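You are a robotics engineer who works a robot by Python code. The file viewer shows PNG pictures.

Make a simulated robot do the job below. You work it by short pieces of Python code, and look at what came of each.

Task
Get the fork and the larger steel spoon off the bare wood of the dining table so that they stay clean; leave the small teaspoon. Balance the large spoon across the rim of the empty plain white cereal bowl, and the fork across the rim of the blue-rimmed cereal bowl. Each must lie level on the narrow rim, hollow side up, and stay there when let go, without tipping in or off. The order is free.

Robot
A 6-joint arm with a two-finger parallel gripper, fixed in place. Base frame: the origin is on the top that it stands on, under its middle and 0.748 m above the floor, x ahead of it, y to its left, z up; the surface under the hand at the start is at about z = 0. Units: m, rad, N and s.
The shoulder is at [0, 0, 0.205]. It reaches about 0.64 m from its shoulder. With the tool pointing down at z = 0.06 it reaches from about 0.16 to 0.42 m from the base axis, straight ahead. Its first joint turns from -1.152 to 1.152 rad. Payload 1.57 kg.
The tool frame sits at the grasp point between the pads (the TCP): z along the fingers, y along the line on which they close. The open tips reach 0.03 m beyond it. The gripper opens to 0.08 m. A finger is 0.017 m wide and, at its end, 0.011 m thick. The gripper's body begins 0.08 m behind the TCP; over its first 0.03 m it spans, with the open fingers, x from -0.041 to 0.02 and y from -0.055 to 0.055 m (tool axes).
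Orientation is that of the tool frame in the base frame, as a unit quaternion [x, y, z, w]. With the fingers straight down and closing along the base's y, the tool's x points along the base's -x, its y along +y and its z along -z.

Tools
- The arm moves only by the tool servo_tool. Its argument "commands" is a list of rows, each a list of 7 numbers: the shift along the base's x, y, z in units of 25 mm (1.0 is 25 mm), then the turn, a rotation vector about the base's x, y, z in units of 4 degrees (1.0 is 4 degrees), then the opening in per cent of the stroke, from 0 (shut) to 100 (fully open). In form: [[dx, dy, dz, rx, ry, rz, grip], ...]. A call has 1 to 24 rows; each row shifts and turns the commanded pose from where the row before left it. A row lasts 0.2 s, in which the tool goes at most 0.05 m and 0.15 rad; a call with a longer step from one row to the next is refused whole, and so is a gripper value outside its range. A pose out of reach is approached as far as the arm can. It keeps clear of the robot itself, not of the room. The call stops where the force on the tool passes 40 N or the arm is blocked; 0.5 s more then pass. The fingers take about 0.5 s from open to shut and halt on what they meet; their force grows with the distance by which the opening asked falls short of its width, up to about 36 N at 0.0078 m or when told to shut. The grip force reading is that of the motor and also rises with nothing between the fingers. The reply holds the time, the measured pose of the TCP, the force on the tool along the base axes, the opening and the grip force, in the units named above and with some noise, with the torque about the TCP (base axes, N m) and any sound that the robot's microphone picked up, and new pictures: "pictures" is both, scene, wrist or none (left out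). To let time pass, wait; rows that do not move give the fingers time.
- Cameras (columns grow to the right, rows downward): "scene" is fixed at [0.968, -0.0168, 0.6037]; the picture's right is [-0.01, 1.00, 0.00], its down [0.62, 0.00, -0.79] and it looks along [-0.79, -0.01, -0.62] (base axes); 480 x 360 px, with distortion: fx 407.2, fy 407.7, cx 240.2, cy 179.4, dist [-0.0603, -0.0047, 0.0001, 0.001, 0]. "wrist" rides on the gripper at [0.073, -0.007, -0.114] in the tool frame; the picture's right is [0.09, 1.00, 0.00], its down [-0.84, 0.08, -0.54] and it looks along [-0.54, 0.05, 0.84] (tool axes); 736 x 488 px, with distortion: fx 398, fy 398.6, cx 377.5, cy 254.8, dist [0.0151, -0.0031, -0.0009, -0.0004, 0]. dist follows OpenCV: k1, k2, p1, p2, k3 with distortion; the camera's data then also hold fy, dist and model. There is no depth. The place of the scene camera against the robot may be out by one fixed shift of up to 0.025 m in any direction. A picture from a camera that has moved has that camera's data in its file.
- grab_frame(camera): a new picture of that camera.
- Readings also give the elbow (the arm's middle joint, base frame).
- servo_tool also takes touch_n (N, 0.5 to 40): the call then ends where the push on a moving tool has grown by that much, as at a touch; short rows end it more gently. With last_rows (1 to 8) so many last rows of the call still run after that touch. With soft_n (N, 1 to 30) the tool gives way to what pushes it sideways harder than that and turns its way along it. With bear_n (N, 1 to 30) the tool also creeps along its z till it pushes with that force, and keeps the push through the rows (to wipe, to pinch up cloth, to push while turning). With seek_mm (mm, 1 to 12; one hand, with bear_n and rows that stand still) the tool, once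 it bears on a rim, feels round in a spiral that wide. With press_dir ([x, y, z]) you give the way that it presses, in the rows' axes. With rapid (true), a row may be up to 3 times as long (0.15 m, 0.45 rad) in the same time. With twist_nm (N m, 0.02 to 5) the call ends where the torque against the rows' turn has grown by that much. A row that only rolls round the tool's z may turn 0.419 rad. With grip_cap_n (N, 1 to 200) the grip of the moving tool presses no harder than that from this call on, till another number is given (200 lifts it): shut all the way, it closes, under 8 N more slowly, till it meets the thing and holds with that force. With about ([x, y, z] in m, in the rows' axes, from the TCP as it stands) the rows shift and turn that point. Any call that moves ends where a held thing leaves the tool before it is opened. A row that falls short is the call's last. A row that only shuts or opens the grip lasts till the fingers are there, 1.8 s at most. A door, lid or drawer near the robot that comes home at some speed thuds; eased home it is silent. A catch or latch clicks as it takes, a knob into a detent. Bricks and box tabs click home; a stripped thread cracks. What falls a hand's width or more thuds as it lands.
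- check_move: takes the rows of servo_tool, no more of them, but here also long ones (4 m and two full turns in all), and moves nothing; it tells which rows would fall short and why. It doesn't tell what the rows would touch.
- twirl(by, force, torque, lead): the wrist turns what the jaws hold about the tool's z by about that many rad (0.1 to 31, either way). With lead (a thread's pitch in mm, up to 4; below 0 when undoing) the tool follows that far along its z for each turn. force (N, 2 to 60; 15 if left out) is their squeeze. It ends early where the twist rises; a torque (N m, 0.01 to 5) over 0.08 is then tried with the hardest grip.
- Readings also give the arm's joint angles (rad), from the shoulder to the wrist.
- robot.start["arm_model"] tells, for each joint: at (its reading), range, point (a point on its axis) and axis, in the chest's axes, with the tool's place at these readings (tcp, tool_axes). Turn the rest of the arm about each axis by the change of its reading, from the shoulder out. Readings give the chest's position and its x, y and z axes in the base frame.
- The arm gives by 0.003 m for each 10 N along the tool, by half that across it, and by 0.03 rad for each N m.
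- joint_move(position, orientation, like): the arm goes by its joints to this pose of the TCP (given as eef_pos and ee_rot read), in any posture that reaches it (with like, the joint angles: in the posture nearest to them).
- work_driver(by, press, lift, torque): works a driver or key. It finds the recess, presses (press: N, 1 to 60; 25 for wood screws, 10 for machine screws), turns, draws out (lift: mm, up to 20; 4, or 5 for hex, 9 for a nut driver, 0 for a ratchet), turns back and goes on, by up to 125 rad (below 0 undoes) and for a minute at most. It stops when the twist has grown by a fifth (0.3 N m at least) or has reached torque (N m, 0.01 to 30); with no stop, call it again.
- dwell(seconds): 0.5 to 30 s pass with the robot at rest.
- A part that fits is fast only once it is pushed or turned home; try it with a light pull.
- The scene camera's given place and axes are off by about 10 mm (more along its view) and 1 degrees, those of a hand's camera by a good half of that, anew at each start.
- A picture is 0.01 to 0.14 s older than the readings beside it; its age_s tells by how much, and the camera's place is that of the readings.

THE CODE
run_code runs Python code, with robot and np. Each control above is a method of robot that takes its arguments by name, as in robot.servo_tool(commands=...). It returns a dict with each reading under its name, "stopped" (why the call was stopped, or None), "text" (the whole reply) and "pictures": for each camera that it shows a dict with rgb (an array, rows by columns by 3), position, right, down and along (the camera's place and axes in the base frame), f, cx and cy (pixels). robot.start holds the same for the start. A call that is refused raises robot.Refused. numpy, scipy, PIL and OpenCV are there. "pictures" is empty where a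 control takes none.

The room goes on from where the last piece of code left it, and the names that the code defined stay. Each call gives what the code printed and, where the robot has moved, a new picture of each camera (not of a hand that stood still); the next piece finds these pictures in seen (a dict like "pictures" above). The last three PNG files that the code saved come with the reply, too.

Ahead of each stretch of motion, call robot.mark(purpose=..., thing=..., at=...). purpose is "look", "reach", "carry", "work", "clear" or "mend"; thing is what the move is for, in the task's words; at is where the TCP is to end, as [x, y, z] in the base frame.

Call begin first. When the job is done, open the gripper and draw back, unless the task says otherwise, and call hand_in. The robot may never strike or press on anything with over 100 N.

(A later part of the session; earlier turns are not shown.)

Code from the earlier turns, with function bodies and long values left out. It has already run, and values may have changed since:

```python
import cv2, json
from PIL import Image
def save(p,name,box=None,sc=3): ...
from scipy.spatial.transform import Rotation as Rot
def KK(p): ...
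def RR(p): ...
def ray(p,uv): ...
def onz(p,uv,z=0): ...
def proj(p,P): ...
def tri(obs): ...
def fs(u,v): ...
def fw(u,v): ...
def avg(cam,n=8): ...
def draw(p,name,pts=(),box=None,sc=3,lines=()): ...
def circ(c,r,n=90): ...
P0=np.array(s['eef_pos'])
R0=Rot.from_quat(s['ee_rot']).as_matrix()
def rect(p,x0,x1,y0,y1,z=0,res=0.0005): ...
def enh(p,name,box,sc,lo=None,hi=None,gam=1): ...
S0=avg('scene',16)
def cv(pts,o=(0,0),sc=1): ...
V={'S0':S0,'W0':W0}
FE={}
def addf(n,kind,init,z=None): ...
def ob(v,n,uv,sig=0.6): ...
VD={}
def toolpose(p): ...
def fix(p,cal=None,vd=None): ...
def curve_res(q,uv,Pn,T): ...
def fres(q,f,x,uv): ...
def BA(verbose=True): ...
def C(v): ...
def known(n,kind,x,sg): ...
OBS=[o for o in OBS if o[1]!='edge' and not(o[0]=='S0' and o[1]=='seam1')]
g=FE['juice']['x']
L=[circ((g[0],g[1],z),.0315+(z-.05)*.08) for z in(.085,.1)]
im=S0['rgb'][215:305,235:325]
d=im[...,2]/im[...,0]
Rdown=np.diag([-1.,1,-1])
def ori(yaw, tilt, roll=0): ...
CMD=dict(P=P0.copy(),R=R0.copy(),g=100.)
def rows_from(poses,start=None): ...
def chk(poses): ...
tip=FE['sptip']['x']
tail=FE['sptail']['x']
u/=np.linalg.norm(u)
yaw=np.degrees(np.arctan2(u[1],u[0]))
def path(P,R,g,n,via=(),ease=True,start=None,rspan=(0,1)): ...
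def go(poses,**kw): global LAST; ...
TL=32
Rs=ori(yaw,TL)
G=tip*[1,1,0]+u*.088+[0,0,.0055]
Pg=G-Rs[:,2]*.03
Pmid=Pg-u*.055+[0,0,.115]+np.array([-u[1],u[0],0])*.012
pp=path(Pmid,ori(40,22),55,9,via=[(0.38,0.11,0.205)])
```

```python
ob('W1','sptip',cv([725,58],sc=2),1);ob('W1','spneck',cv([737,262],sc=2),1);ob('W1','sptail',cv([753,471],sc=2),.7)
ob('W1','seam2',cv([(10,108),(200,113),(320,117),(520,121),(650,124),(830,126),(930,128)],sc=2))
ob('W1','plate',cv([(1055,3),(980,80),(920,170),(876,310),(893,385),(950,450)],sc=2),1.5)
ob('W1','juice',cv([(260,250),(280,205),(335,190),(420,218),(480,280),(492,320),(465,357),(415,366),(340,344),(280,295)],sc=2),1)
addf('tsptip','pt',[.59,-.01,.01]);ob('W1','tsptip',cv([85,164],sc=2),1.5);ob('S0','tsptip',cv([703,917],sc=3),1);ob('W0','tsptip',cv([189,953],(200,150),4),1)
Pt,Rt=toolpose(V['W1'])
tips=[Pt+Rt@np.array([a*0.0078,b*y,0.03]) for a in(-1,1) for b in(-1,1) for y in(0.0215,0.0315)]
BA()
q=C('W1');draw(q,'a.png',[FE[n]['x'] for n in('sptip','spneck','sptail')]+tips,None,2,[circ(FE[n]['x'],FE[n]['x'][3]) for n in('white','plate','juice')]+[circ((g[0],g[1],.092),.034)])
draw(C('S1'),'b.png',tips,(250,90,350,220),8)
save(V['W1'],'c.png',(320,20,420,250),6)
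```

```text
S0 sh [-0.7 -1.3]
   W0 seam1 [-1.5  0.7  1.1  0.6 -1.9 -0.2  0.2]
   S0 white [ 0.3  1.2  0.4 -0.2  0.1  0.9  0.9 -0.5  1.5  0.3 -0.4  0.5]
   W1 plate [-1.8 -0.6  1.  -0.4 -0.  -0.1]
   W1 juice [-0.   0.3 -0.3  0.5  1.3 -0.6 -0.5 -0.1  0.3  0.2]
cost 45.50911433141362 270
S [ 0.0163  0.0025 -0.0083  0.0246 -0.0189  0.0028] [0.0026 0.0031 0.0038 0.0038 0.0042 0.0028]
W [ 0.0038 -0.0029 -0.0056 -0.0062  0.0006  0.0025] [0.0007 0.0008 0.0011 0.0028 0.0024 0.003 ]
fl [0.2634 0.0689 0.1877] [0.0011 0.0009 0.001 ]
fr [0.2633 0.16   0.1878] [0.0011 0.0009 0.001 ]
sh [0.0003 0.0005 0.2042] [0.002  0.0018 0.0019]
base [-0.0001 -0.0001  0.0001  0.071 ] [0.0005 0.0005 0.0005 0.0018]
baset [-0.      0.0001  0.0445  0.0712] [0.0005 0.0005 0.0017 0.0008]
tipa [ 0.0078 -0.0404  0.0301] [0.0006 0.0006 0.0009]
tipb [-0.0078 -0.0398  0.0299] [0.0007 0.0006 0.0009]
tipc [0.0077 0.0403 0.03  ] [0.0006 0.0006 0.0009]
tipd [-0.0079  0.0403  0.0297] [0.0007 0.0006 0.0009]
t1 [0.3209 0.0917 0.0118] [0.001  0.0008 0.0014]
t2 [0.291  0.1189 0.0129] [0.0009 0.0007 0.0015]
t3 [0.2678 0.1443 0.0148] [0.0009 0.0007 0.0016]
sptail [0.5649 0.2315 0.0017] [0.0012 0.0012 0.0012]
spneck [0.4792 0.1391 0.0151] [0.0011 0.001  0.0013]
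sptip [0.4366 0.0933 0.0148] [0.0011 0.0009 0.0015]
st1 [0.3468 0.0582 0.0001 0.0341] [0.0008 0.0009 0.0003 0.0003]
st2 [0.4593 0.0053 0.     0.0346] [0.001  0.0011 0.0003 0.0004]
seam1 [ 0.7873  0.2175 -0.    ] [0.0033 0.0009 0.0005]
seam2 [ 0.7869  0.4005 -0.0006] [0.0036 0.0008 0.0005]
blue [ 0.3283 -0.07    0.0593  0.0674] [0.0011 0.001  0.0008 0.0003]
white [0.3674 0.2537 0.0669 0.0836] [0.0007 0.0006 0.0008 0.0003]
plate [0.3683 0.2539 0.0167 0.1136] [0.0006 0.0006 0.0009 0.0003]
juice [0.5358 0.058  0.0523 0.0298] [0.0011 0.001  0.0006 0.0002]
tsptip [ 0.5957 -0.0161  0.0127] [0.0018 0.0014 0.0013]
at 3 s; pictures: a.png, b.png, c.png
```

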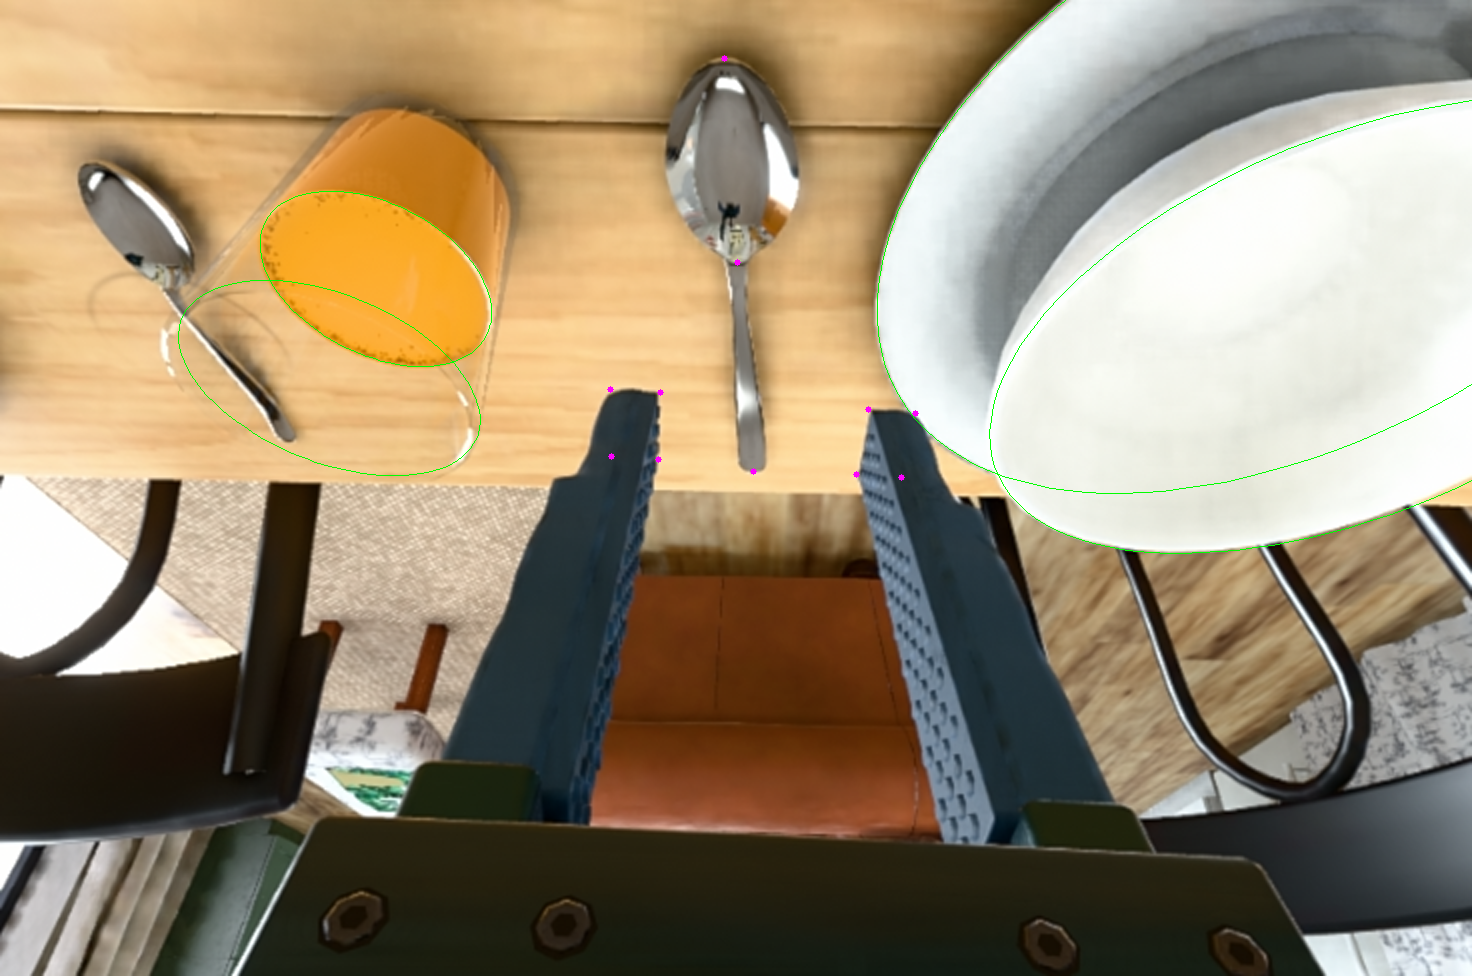

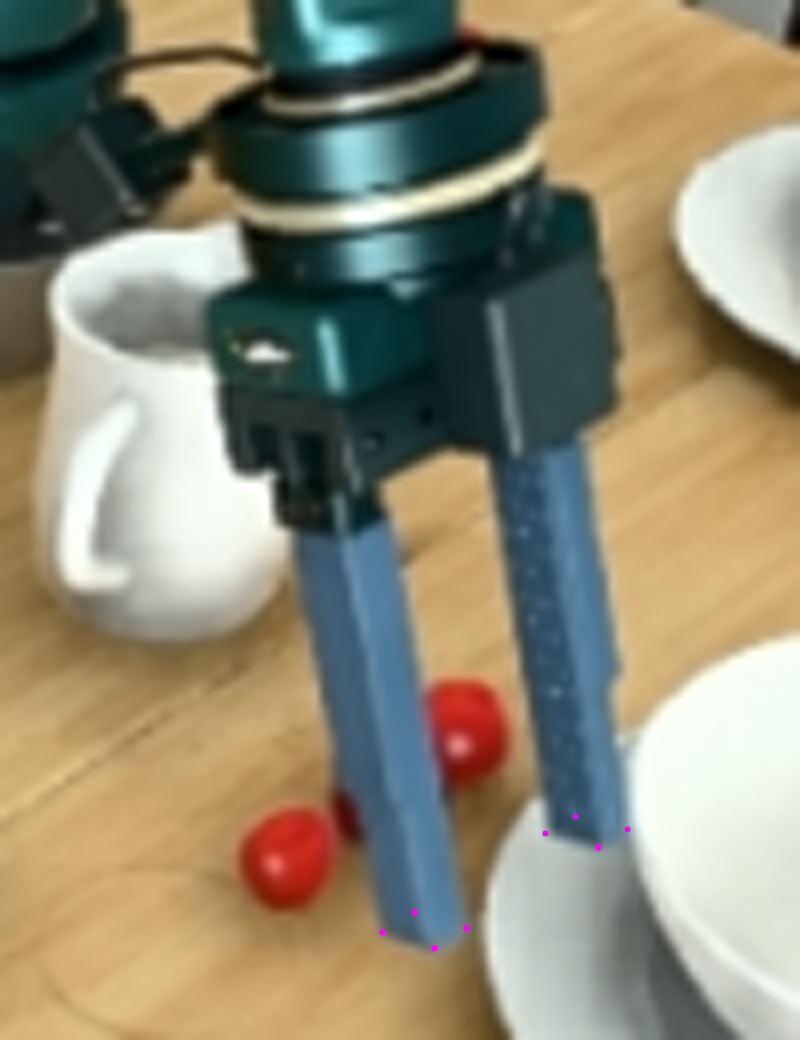

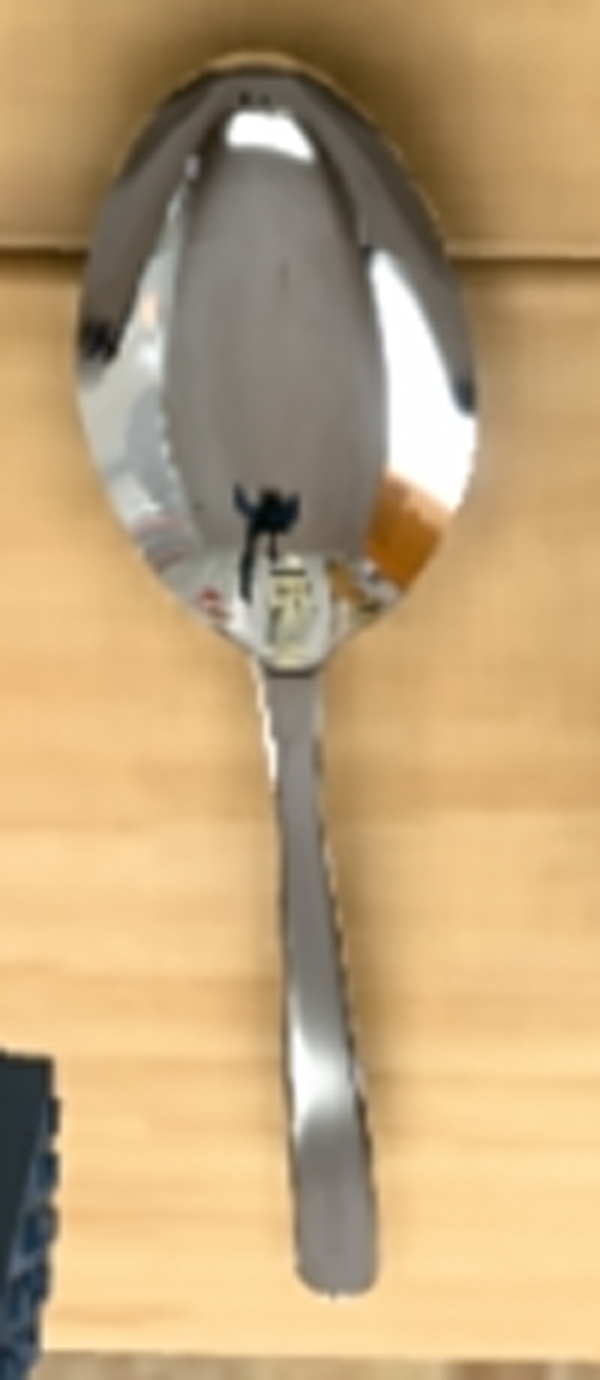

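```python
tip=FE['sptip']['x'].copy();tail=FE['sptail']['x'].copy();u=(tail-tip)*[1,1,0];Lsp=np.linalg.norm(u);u/=Lsp;yaw=np.degrees(np.arctan2(u[1],u[0]));nl=np.array([-u[1],u[0],0]);print(Lsp,yaw,(FE['spneck']['x']-tip)@np.c_[u,nl])
def plane(p,o,a,b,ar,br,res=0.00015,grid=0.01):
    A,B=np.meshgrid(np.arange(ar[0],ar[1],res),np.arange(br[1],br[0],-res))
    uv=proj(p,o+np.outer(A.ravel(),a)+np.outer(B.ravel(),b)).reshape(*A.shape,2).astype(np.float32)
    im=cv2.remap(np.asarray(p['rgb']).astype(np.float32),uv[...,0],uv[...,1],cv2.INTER_CUBIC).clip(0,255).astype(np.uint8)
    ov=im.copy()
    for x in np.arange(np.ceil(ar[0]/grid),ar[1]/grid):
        i=int(round((x*grid-ar[0])/res));cv2.line(ov,(i,0),(i,im.shape[0]),(0,0,255),1);cv2.putText(ov,str(int(round(x*grid*1000))),(i+2,12),0,.45,(0,0,120))
    for y in np.arange(np.ceil(br[0]/grid),br[1]/grid):
        i=int(round((br[1]-y*grid)/res));cv2.line(ov,(0,i),(im.shape[1],i),(255,0,0) if y==0 else(0,0,255),1);cv2.putText(ov,str(int(round(y*grid*1000))),(2,i-2),0,.45,(0,0,120))
    return cv2.addWeighted(im,.45,ov,.55,0)
Z=np.array([0,0,1.]);o=tip*[1,1,0]
Image.fromarray(np.vstack([plane(C(v),o,u,Z,(-.01,.2),(-.02,.04)) for v in('S0','W0')]+[plane(C('W1'),o+Z*.013,u,nl,(-.01,.2),(-.03,.03))])).save('a.png')
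```

```text
0.18847311074208897 47.13021271643651 [ 0.0625 -0.    ]
at 3 s; pictures: a.png
```

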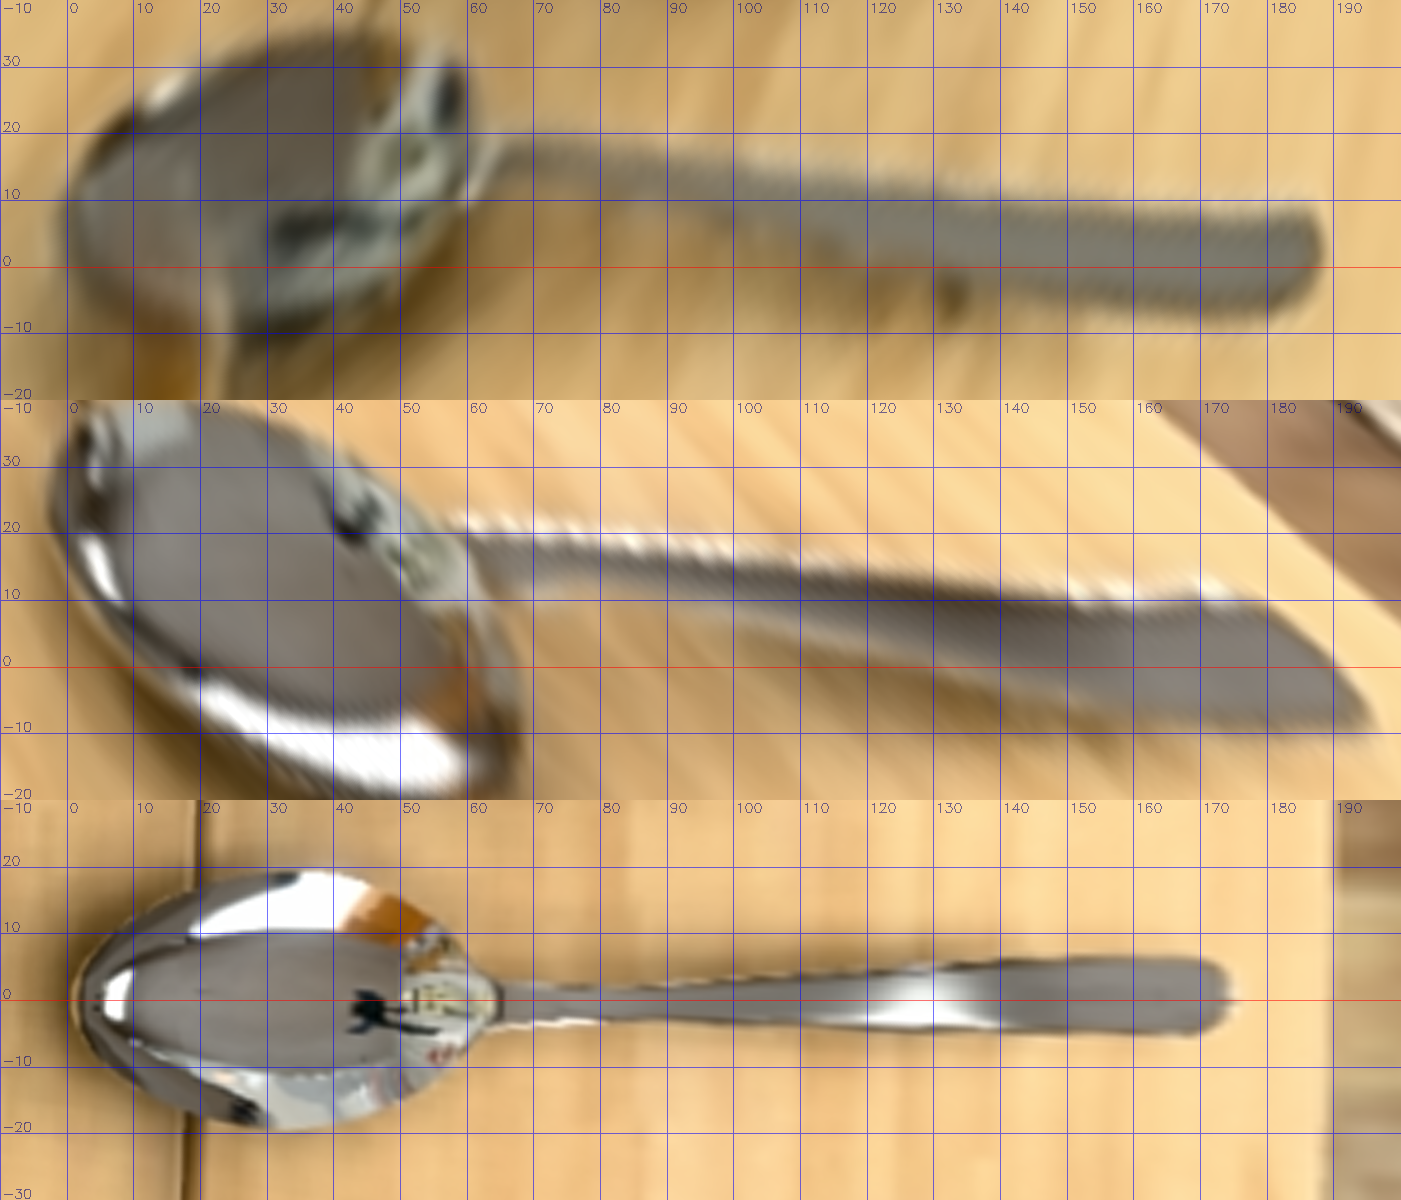

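```python
Rs=ori(yaw,TL);G=o+u*.092+Z*.0068;Pg=G-Rs[:,2]*.03
Ppre=Pg+Z*.022-u*.008
pp=path(Ppre,Rs,36,8,via=[Ppre+Z*.05-u*.02+nl*.004],rspan=(0,.85))
c=chk(pp+[(Pg,Rs,36)]);print(Pg,c)
if 'every row' in c:
    robot.mark(purpose='reach',thing='large steel spoon',at=Pg.tolist())
    r=go(pp)
    V['W2']=avg('wrist');S2=avg('scene')
    q=C('W2');print(q['Pt'],q['Pt']-Ppre)
    draw(q,'a.png',[FE[n]['x'] for n in('sptip','spneck','sptail')],None,2,[circ(FE[n]['x'],FE[n]['x'][3]) for n in('white','juice')])
    save(S2,'b.png',(230,130,410,310),6)
```

```text
[0.4884 0.1491 0.0322] every row is in reach
time_s: 4.7
eef_pos: [0.4836, 0.1429, 0.0561]
ee_rot: [-0.384, 0.88, 0.111, 0.255]
contact_force: [0.8, 0.2, 0.0]
torque: [0.02, 0.02, 0.01]
opening: 0.0293
grip_force: 0.0
joint angles: [-0.236, 1.162, 0.0, 0.639, 0.389, 0.894, -0.764]
elbow: [0.2113, 0.052, 0.2736]
joints allow a turn about the tool's z of: [3.665, -2.269]
chest position: [0.0001, 0.0004, 0.2049]
chest axes: [[1.0, 0.0, 0.0], [0.0, 1.0, 0.0], [0.0, 0.0, 1.0]]
err [ 0.0006 -0.0004  0.0019] [ 0.0036 -0.004   0.0002]
[0.482  0.1427 0.0564] [-0.0009 -0.0006  0.0021]
at 5 s; pictures: scene, wrist, a.png, b.png
```

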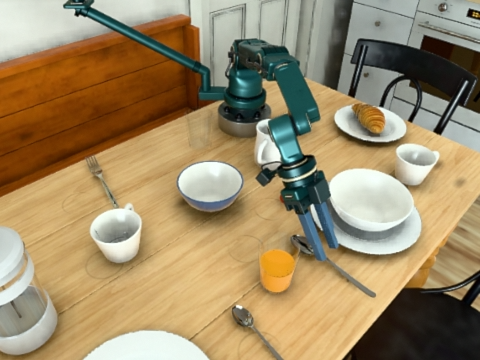

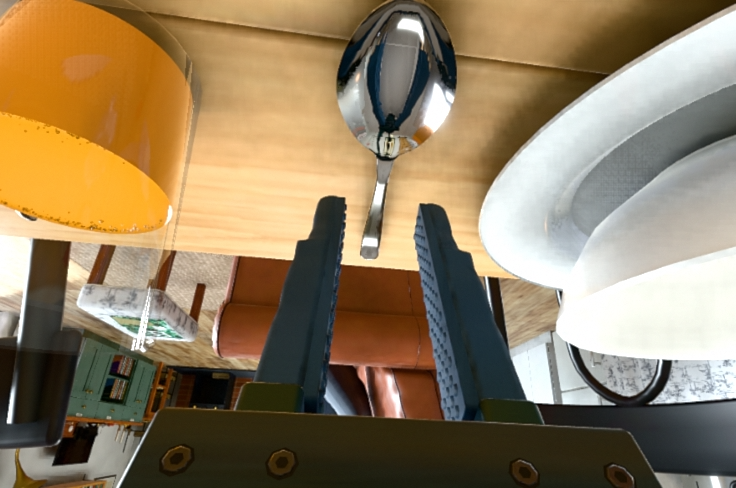

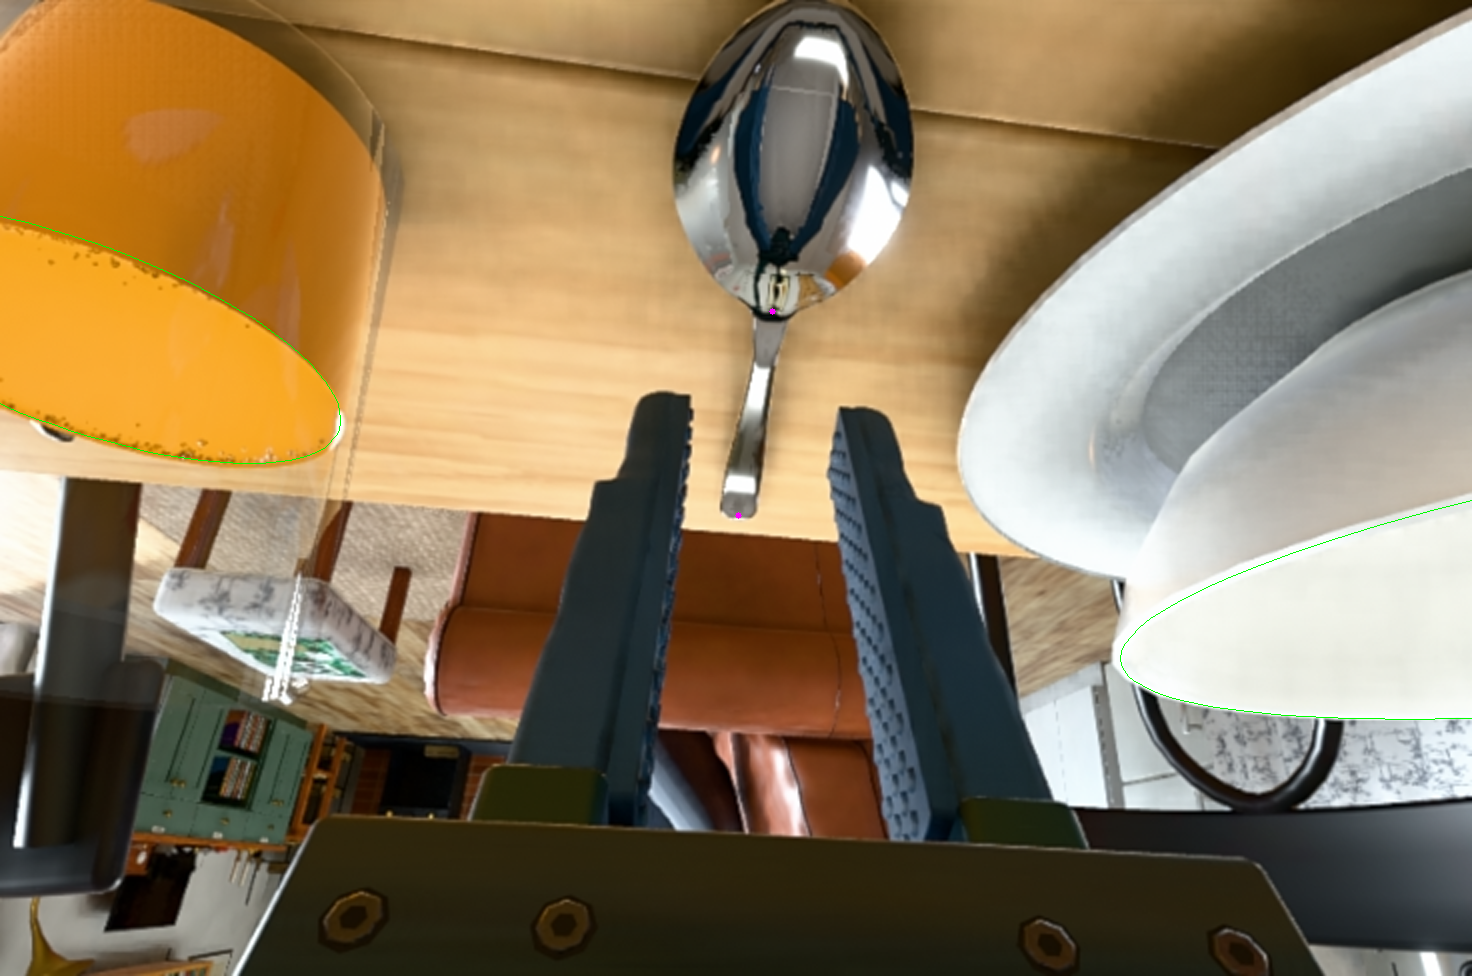

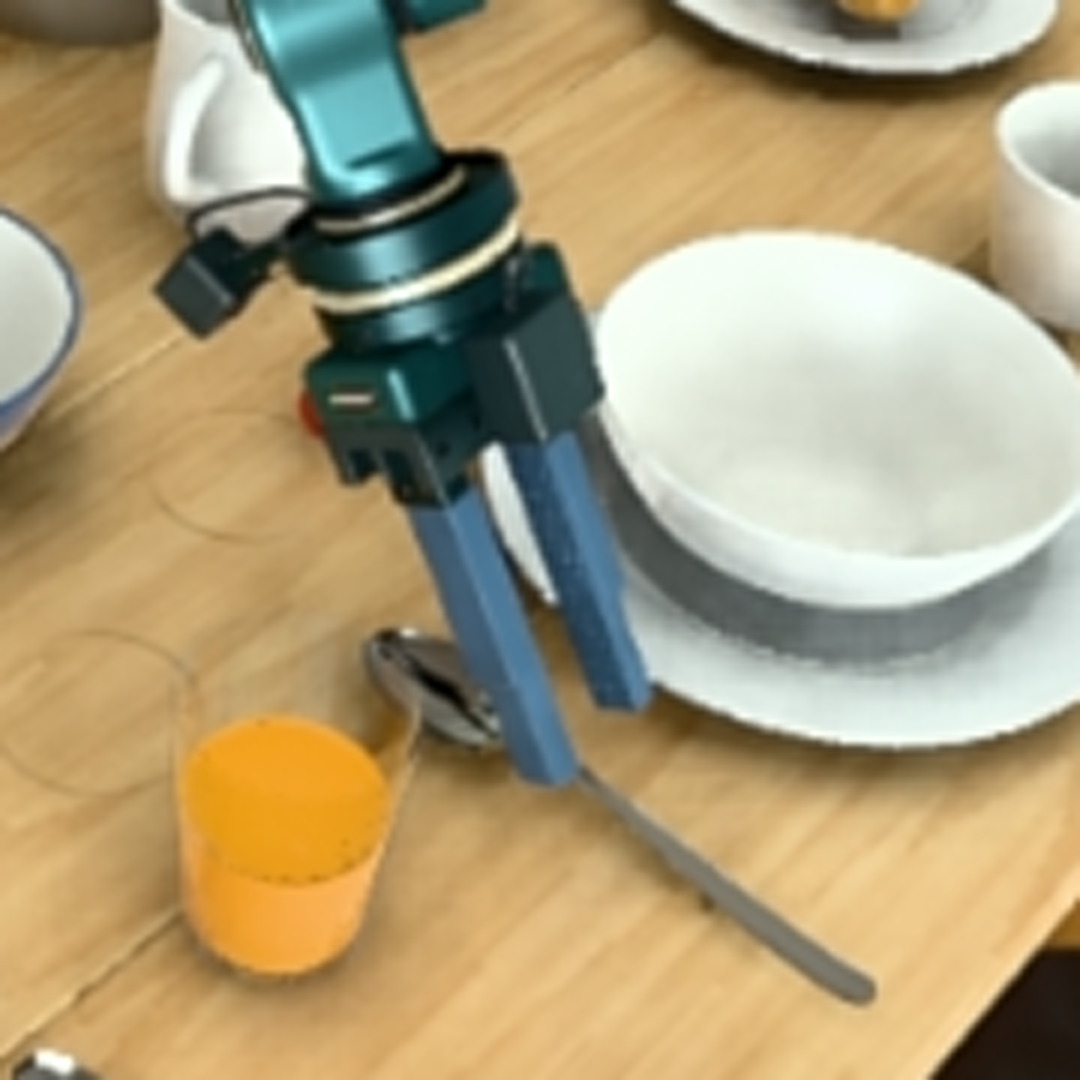

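```python
robot.mark(purpose='reach',thing='large steel spoon',at=Pg.tolist())
Pc=Pg-Z*.0012
pp=path(Pc,Rs,28,4)+[(Pc,Rs,28),(Pc,Rs,0),(Pc,Rs,0)]
r=go(pp,grip_cap_n=18)
W3=avg('wrist');S3=avg('scene')
q=fix(W3);print(q['Pt'],q['Pt']-Pg)
draw(q,'a.png',[FE[n]['x'] for n in('sptip','spneck','sptail')],None,2,[circ(FE[n]['x'],FE[n]['x'][3]) for n in('white','juice')])
draw(fix(S3),'b.png',[FE[n]['x'] for n in('sptip','spneck','sptail')],(230,130,410,310),6)
```

```text
time_s: 6.9
eef_pos: [0.4881, 0.1489, 0.0323]
ee_rot: [-0.384, 0.881, 0.11, 0.254]
contact_force: [0.2, 0.1, -0.1]
mean force: [0.2, 0.15, 0.08]
torque: [0.0, 0.01, 0.02]
opening: 0.006
grip_force: 16.8
joint angles: [-0.246, 1.276, 0.0, 0.524, 0.382, 0.894, -0.75]
elbow: [0.2177, 0.0534, 0.2479]
joints allow a turn about the tool's z of: [3.665, -2.269]
chest position: [0.0001, 0.0004, 0.2049]
chest axes: [[1.0, 0.0, 0.0], [0.0, 1.0, 0.0], [0.0, 0.0, 1.0]]
err [-0.0003 -0.0002  0.0013] [ 0.0009 -0.0025 -0.0009]
[0.4881 0.1483 0.0319] [-0.0003 -0.0008 -0.0003]
at 7 s; pictures: scene, wrist, a.png, b.png
```

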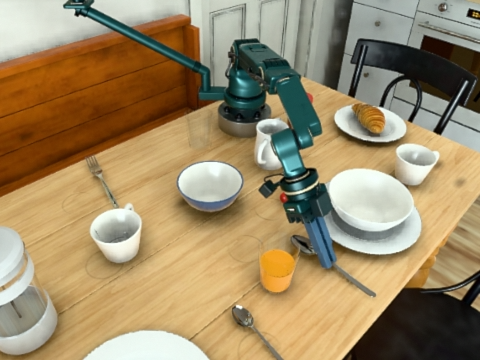

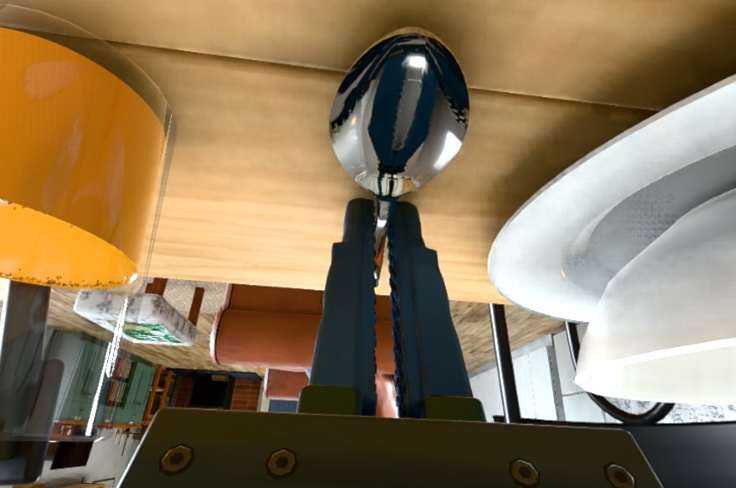

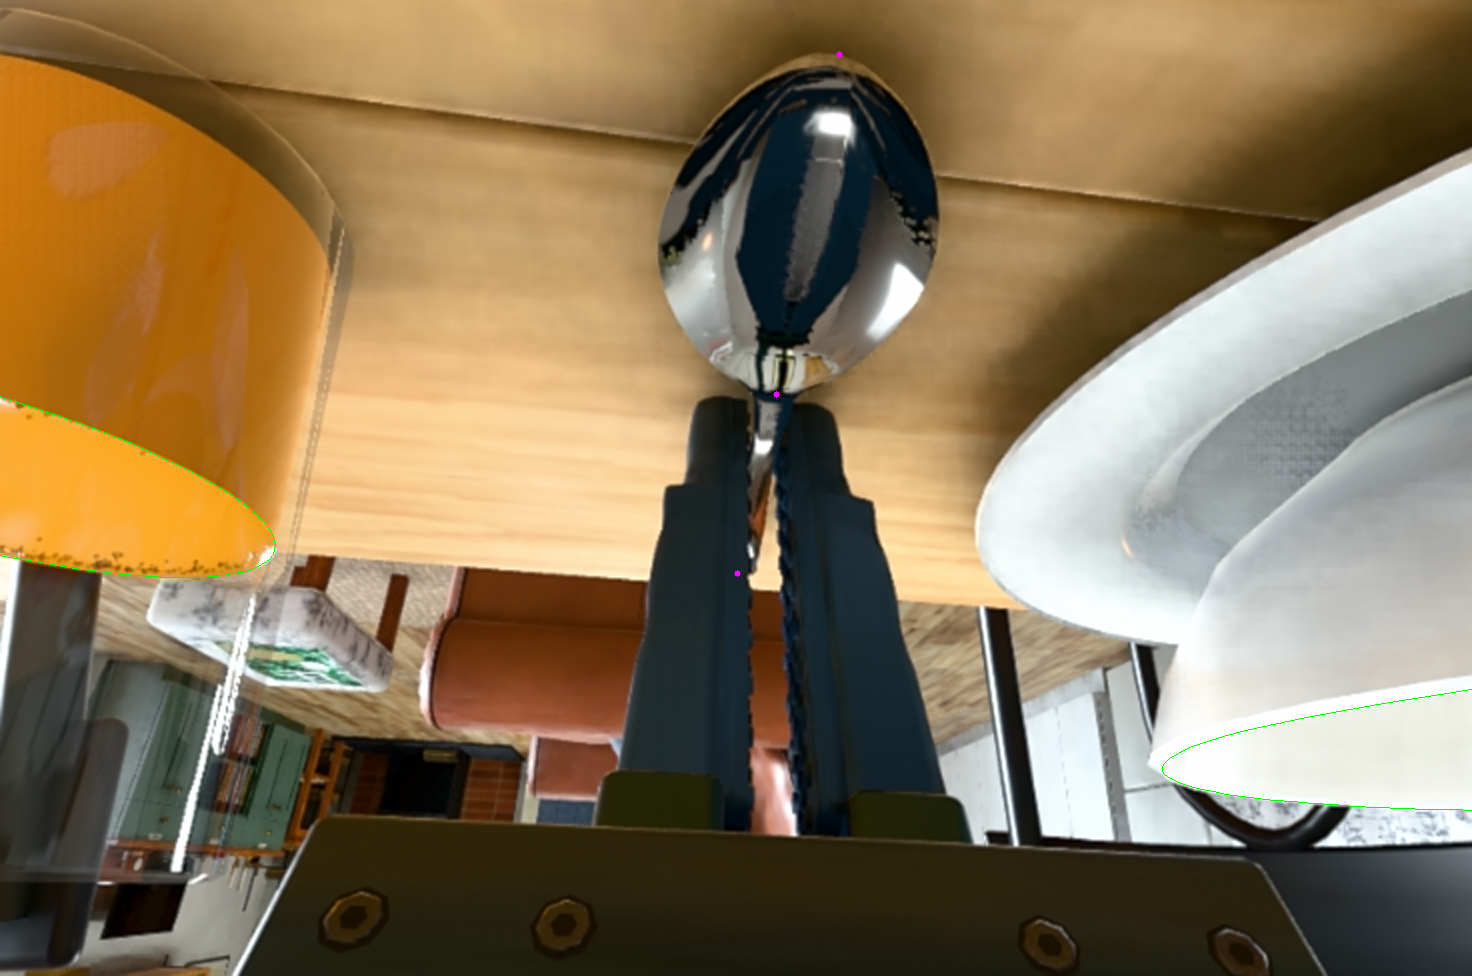

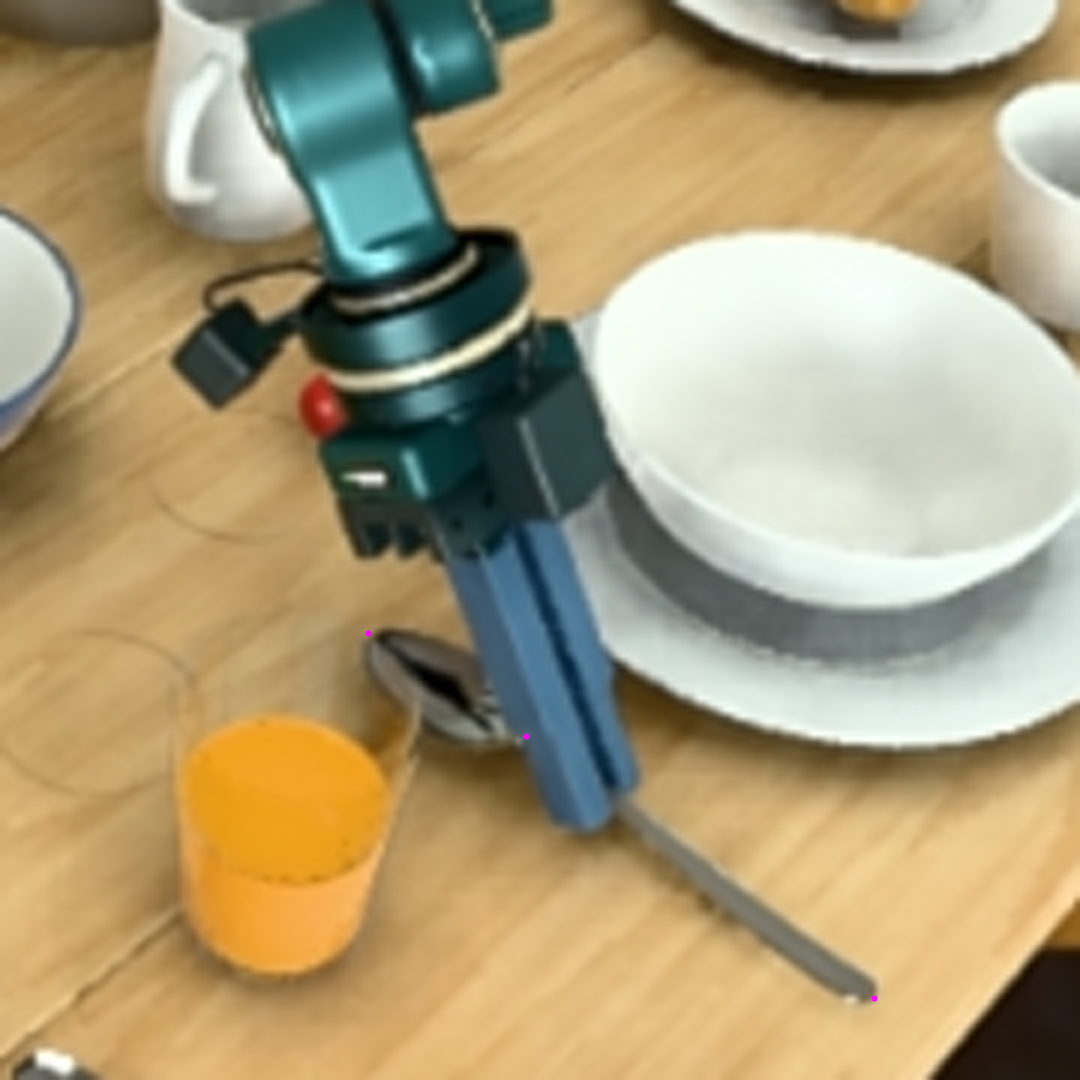

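```python
q3=fix(W3);Pt3,Rt3=q3['Pt'],q3['Rt']
def intool(X,Pt,Rt): return (np.array(X)-Pt)@Rt
SPT=intool([tip,FE['spneck']['x'],tail,o+u*.033,o+u*.174],Pt3,Rt3)
cw=FE['white']['x'];rc=.0815;half=(.174-.033)/2;off=np.sqrt(rc**2-half**2)
o2=cw[:3]-nl*off-u*(.033+half);Pp=Pg+(o2-o);print(off,Pp)
Ph=Pp+Z*.012
pp=path(Ph,Rs,0,12,via=[Pg+Z*.11-u*.01,Pp+Z*.05])
c=chk(pp+[(Pp,Rs,0)]);print(c)
if 'every row' in c:
    robot.mark(purpose='carry',thing='large steel spoon',at=Pp.tolist())
    r=go(pp)
    W4=avg('wrist');S4=avg('scene')
    q=fix(W4);print(q['Pt'],q['Pt']-Ph);X=q['Pt']+SPT@q['Rt'].T;print(X,np.linalg.norm((X-cw[:3])[:,:2],axis=1))
    draw(q,'a.png',X,None,2,[circ(cw,cw[3])])
    draw(fix(S4),'b.png',X,(290,130,430,260),8,[circ(cw,cw[3])])
```

```text
0.040890096600521765 [0.3787 0.2058 0.0992]
every row is in reach
time_s: 9.8
eef_pos: [0.3793, 0.2041, 0.1114]
ee_rot: [-0.384, 0.881, 0.11, 0.254]
contact_force: [0.7, -0.2, -0.4]
torque: [-0.01, -0.02, -0.03]
opening: 0.006
grip_force: 16.0
joint angles: [-0.501, 0.609, 0.0, 1.473, 0.333, 0.546, -0.564]
elbow: [0.1316, 0.0714, 0.3788]
joints allow a turn about the tool's z of: [3.491, -2.443]
chest position: [0.0001, 0.0004, 0.2049]
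chest axes: [[1.0, 0.0, 0.0], [0.0, 1.0, 0.0], [0.0, 0.0, 1.0]]
err [ 0.0006 -0.0017  0.0002] [ 0.0009 -0.0025 -0.0009]
[0.3782 0.2054 0.1099] [-0.0005 -0.0004 -0.0012]
[[0.3267 0.1504 0.093 ]
 [0.3693 0.1962 0.0932]
 [0.4549 0.2885 0.0796]
 [0.3492 0.1746 0.0781]
 [0.4451 0.2779 0.0779]] [0.111  0.0575 0.0943 0.0812 0.0814]
at 10 s; pictures: scene, wrist, a.png, b.png
```

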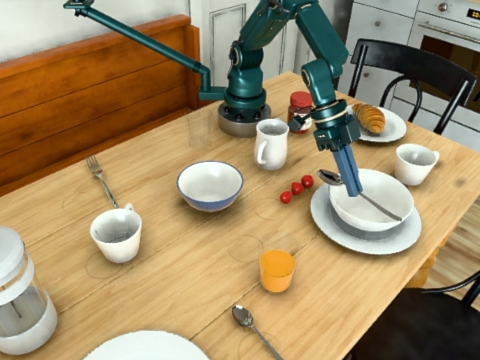

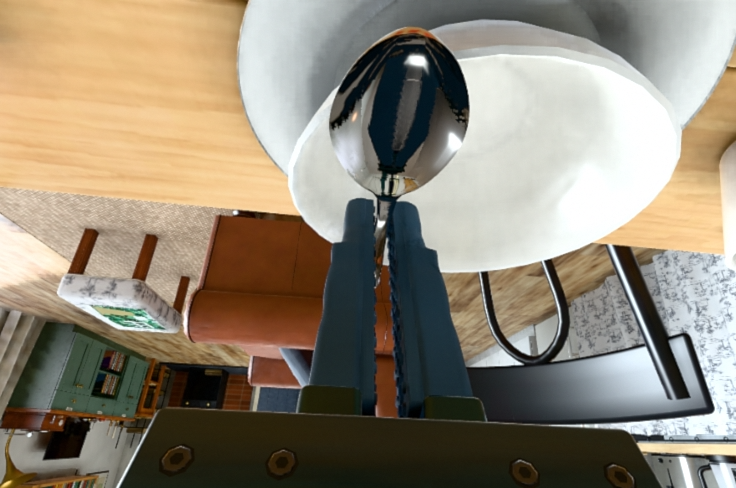

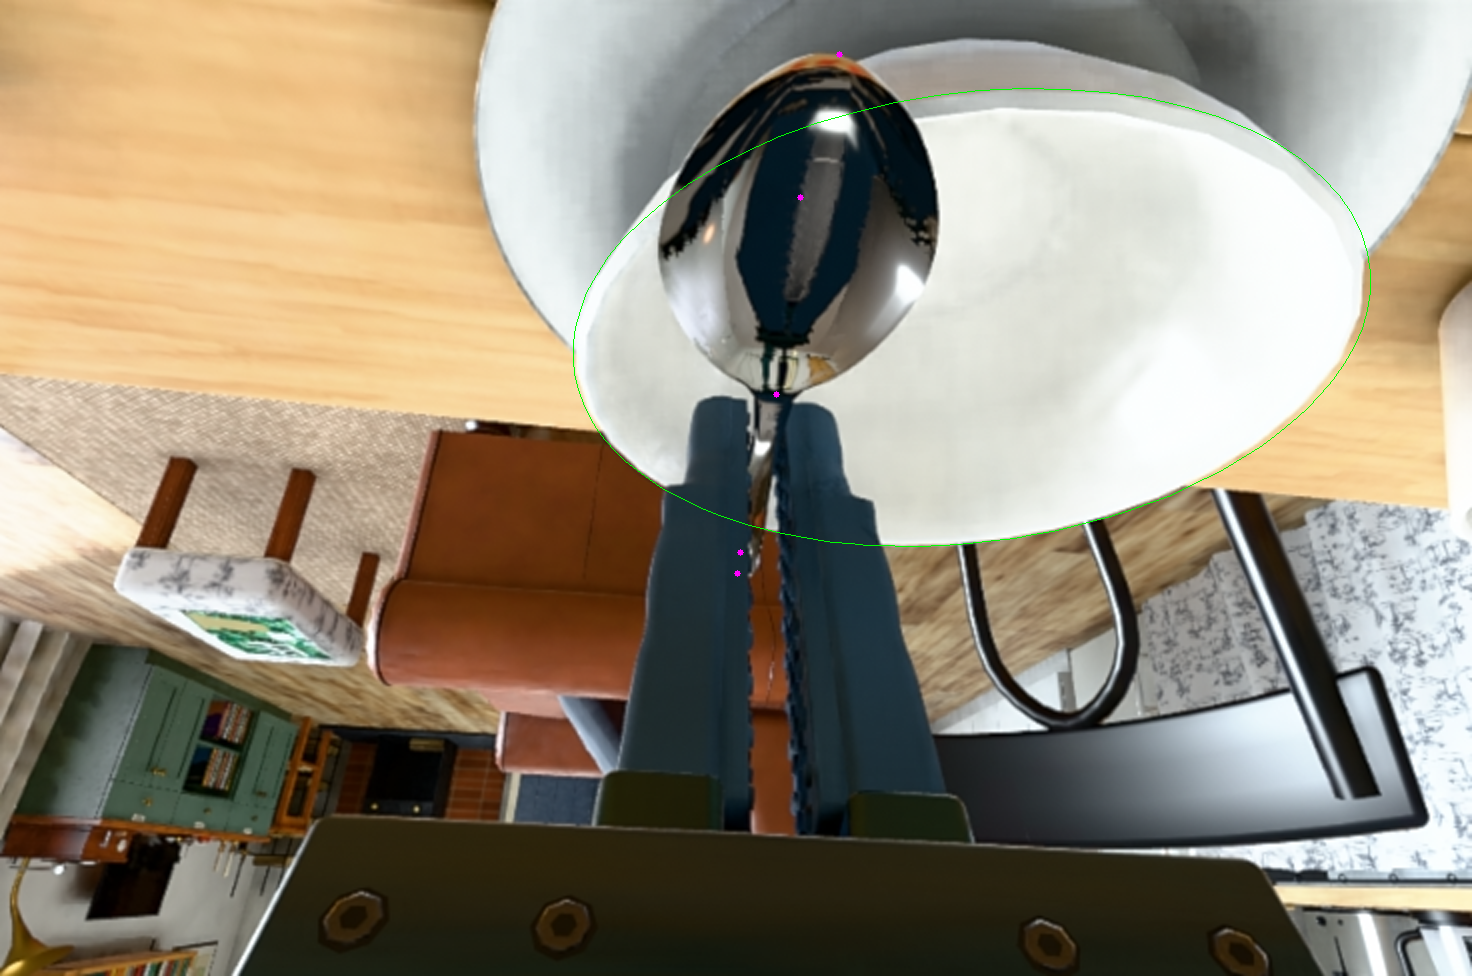

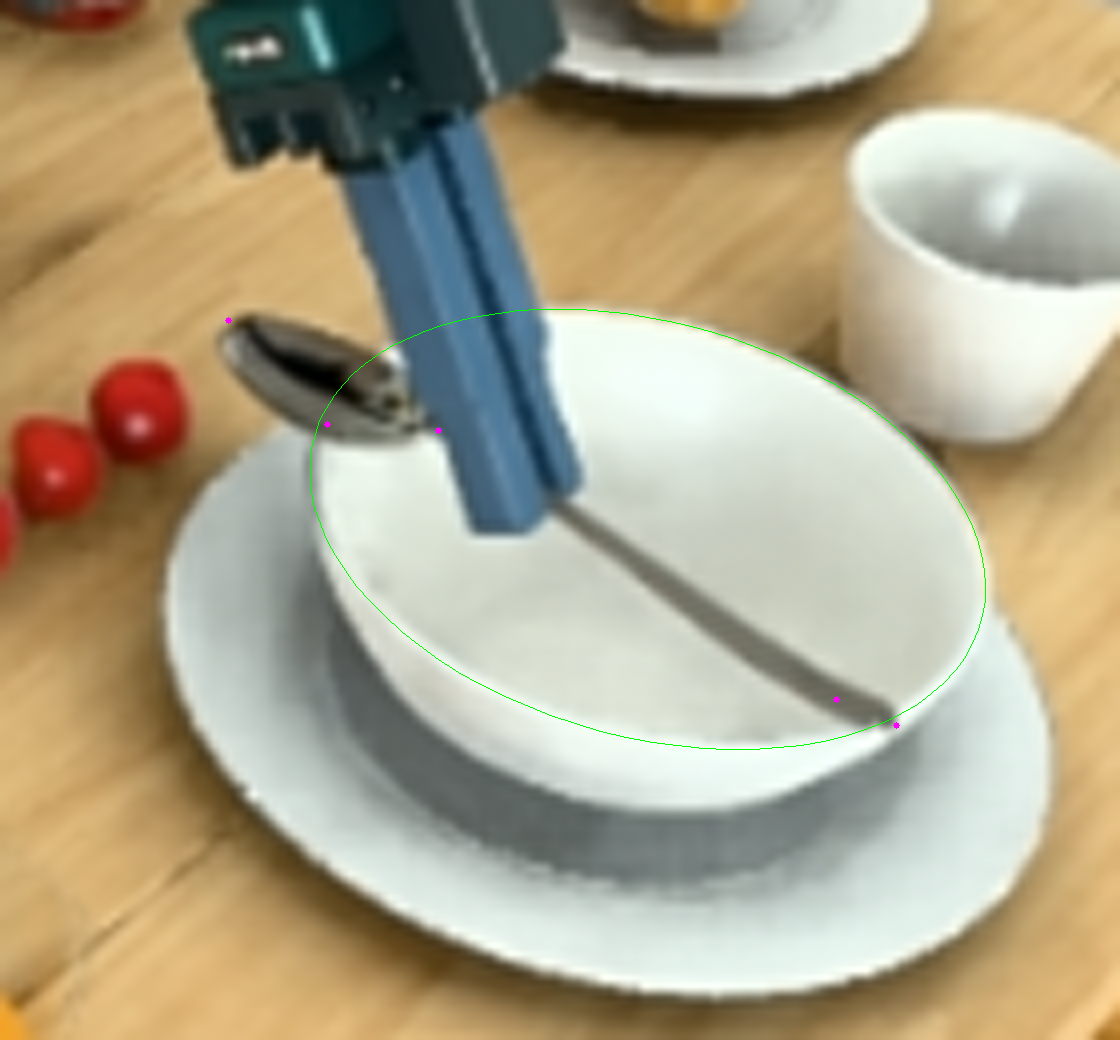

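```python
V['W3']=W3;V['W4']=W4
OBS=[o_ for o_ in OBS if o_[1]!='wcrest']
addf('wcrest','circ',[*cw[:3],.081])
ob('W4','wcrest',cv([(920,119),(1040,108),(1150,114),(1240,143),(1330,205),(1359,270),(1250,447),(1100,517),(900,544),(665,483),(587,360)],sc=2),1)
ob('W3','wcrest',cv([(1300,803),(1460,808),(1300,717),(1460,690)],sc=2),1.5)
ob('W2','wcrest',cv([(1250,712),(1400,718),(1300,551),(1460,504)],sc=2),1.5)
ob('W1','wcrest',cv([(1180,549),(1380,512),(1200,196),(1400,122)],sc=2),1.5)
ob('W4','plate',cv([(497,3),(476,130),(505,255),(568,343),(1380,240),(1430,175),(1465,105)],sc=2),1.5)
ob('W2','seam2',cv([(340,31),(500,52),(690,78),(930,112),(1200,148)],sc=2));ob('W3','seam2',cv([(240,87),(450,113),(680,143),(950,177),(1300,219)],sc=2))
ob('W2','sptail',cv([738,517],sc=2))
BA()
q=C('W4');cc=FE['wcrest']['x']
draw(q,'a.png',[],(270,0,720,300),3,[circ(cc,cc[3])])
enh(W3,'b.png',(560,310,736,420),8,170,255,1.5)
enh(W4,'c.png',(270,0,720,300),3,170,255,1.5)
print(VD)
```

```text
W0 seam1 [-1.5  0.7  1.1  0.6 -1.9 -0.2  0.2]
   S0 white [ 0.3  1.2  0.4 -0.1  0.1  1.   0.9 -0.5  1.5  0.4 -0.4  0.5]
   W1 plate [-1.9 -0.7  1.  -0.4 -0.1 -0.3]
   W1 juice [-0.1  0.2 -0.4  0.5  1.4 -0.6 -0.5 -0.1  0.2  0.2]
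   W4 wcrest [ 1.6  1.2 -0.9 -0.  -0.8 -0.1  1.4  0.3  0.1  0.3 -0.3]
   W3 wcrest [-2.2 -1.  -0.1  0.1]
   W2 wcrest [-1.4 -0.9 -0.9 -1.1]
cost 57.796567824566594 330
S [ 0.0167  0.0014 -0.0067  0.0254 -0.0198  0.0022] [0.0024 0.003  0.0036 0.0037 0.0041 0.0025]
W [ 0.0045 -0.0032 -0.0066 -0.0071  0.0005  0.0029] [0.0006 0.0007 0.0008 0.0022 0.0016 0.0022]
fl [0.2633 0.0688 0.1879] [0.0011 0.0009 0.001 ]
fr [0.2632 0.16   0.1881] [0.0011 0.0009 0.001 ]
sh [0.0003 0.0005 0.2043] [0.002  0.0018 0.0019]
base [-0.0001 -0.0001  0.0001  0.0708] [0.0005 0.0005 0.0005 0.0017]
baset [-0.      0.0001  0.0448  0.0713] [0.0005 0.0005 0.0016 0.0008]
tipa [ 0.008  -0.0407  0.0301] [0.0006 0.0006 0.0009]
tipb [-0.0076 -0.0401  0.0299] [0.0007 0.0006 0.0009]
tipc [0.0078 0.0405 0.03  ] [0.0006 0.0006 0.0009]
tipd [-0.0078  0.0405  0.0297] [0.0006 0.0006 0.0009]
t1 [0.3205 0.0917 0.0118] [0.0009 0.0007 0.0014]
t2 [0.2905 0.119  0.0128] [0.0009 0.0007 0.0015]
t3 [0.2672 0.1445 0.0148] [0.0008 0.0007 0.0016]
sptail [0.5649 0.2318 0.002 ] [0.001  0.0011 0.0008]
spneck [0.479  0.1392 0.0153] [0.0011 0.001  0.0013]
sptip [0.4364 0.0933 0.0149] [0.001  0.0009 0.0015]
st1 [0.3464 0.0582 0.0001 0.0342] [0.0007 0.0008 0.0003 0.0002]
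st2 [0.4591 0.0051 0.     0.0346] [0.0009 0.001  0.0003 0.0004]
seam1 [0.7871 0.2171 0.    ] [0.0027 0.0008 0.0005]
seam2 [ 0.7864  0.4005 -0.0005] [0.0026 0.0007 0.0005]
blue [ 0.3278 -0.0704  0.0594  0.0675] [0.001  0.0009 0.0007 0.0003]
white [0.3671 0.2541 0.0672 0.0839] [0.0006 0.0006 0.0007 0.0003]
plate [0.3679 0.2544 0.0168 0.1139] [0.0006 0.0006 0.0007 0.0003]
juice [0.5357 0.0578 0.0525 0.0299] [0.0009 0.0009 0.0005 0.0002]
tsptip [ 0.5958 -0.0164  0.0128] [0.0016 0.0012 0.0013]
wcrest [0.3671 0.2552 0.0665 0.0824] [0.0007 0.0009 0.0006 0.0004]
{'W0': array([-0.0001,  0.    ,  0.    , -0.    ,  0.0002, -0.    ]), 'W1': array([ 0.0001,  0.0004,  0.0002,  0.0005, -0.0002,  0.0004]), 'W2': array([-0.0002, -0.0001, -0.0001, -0.0004,  0.0001,  0.0002]), 'W3': array([ 0.0001,  0.0001, -0.0001, -0.    ,  0.0002, -0.0005]), 'W4': array([ 0.0002, -0.0003,  0.    ,  0.0002, -0.0001, -0.0001])}
at 10 s; pictures: a.png, b.png, c.png
```

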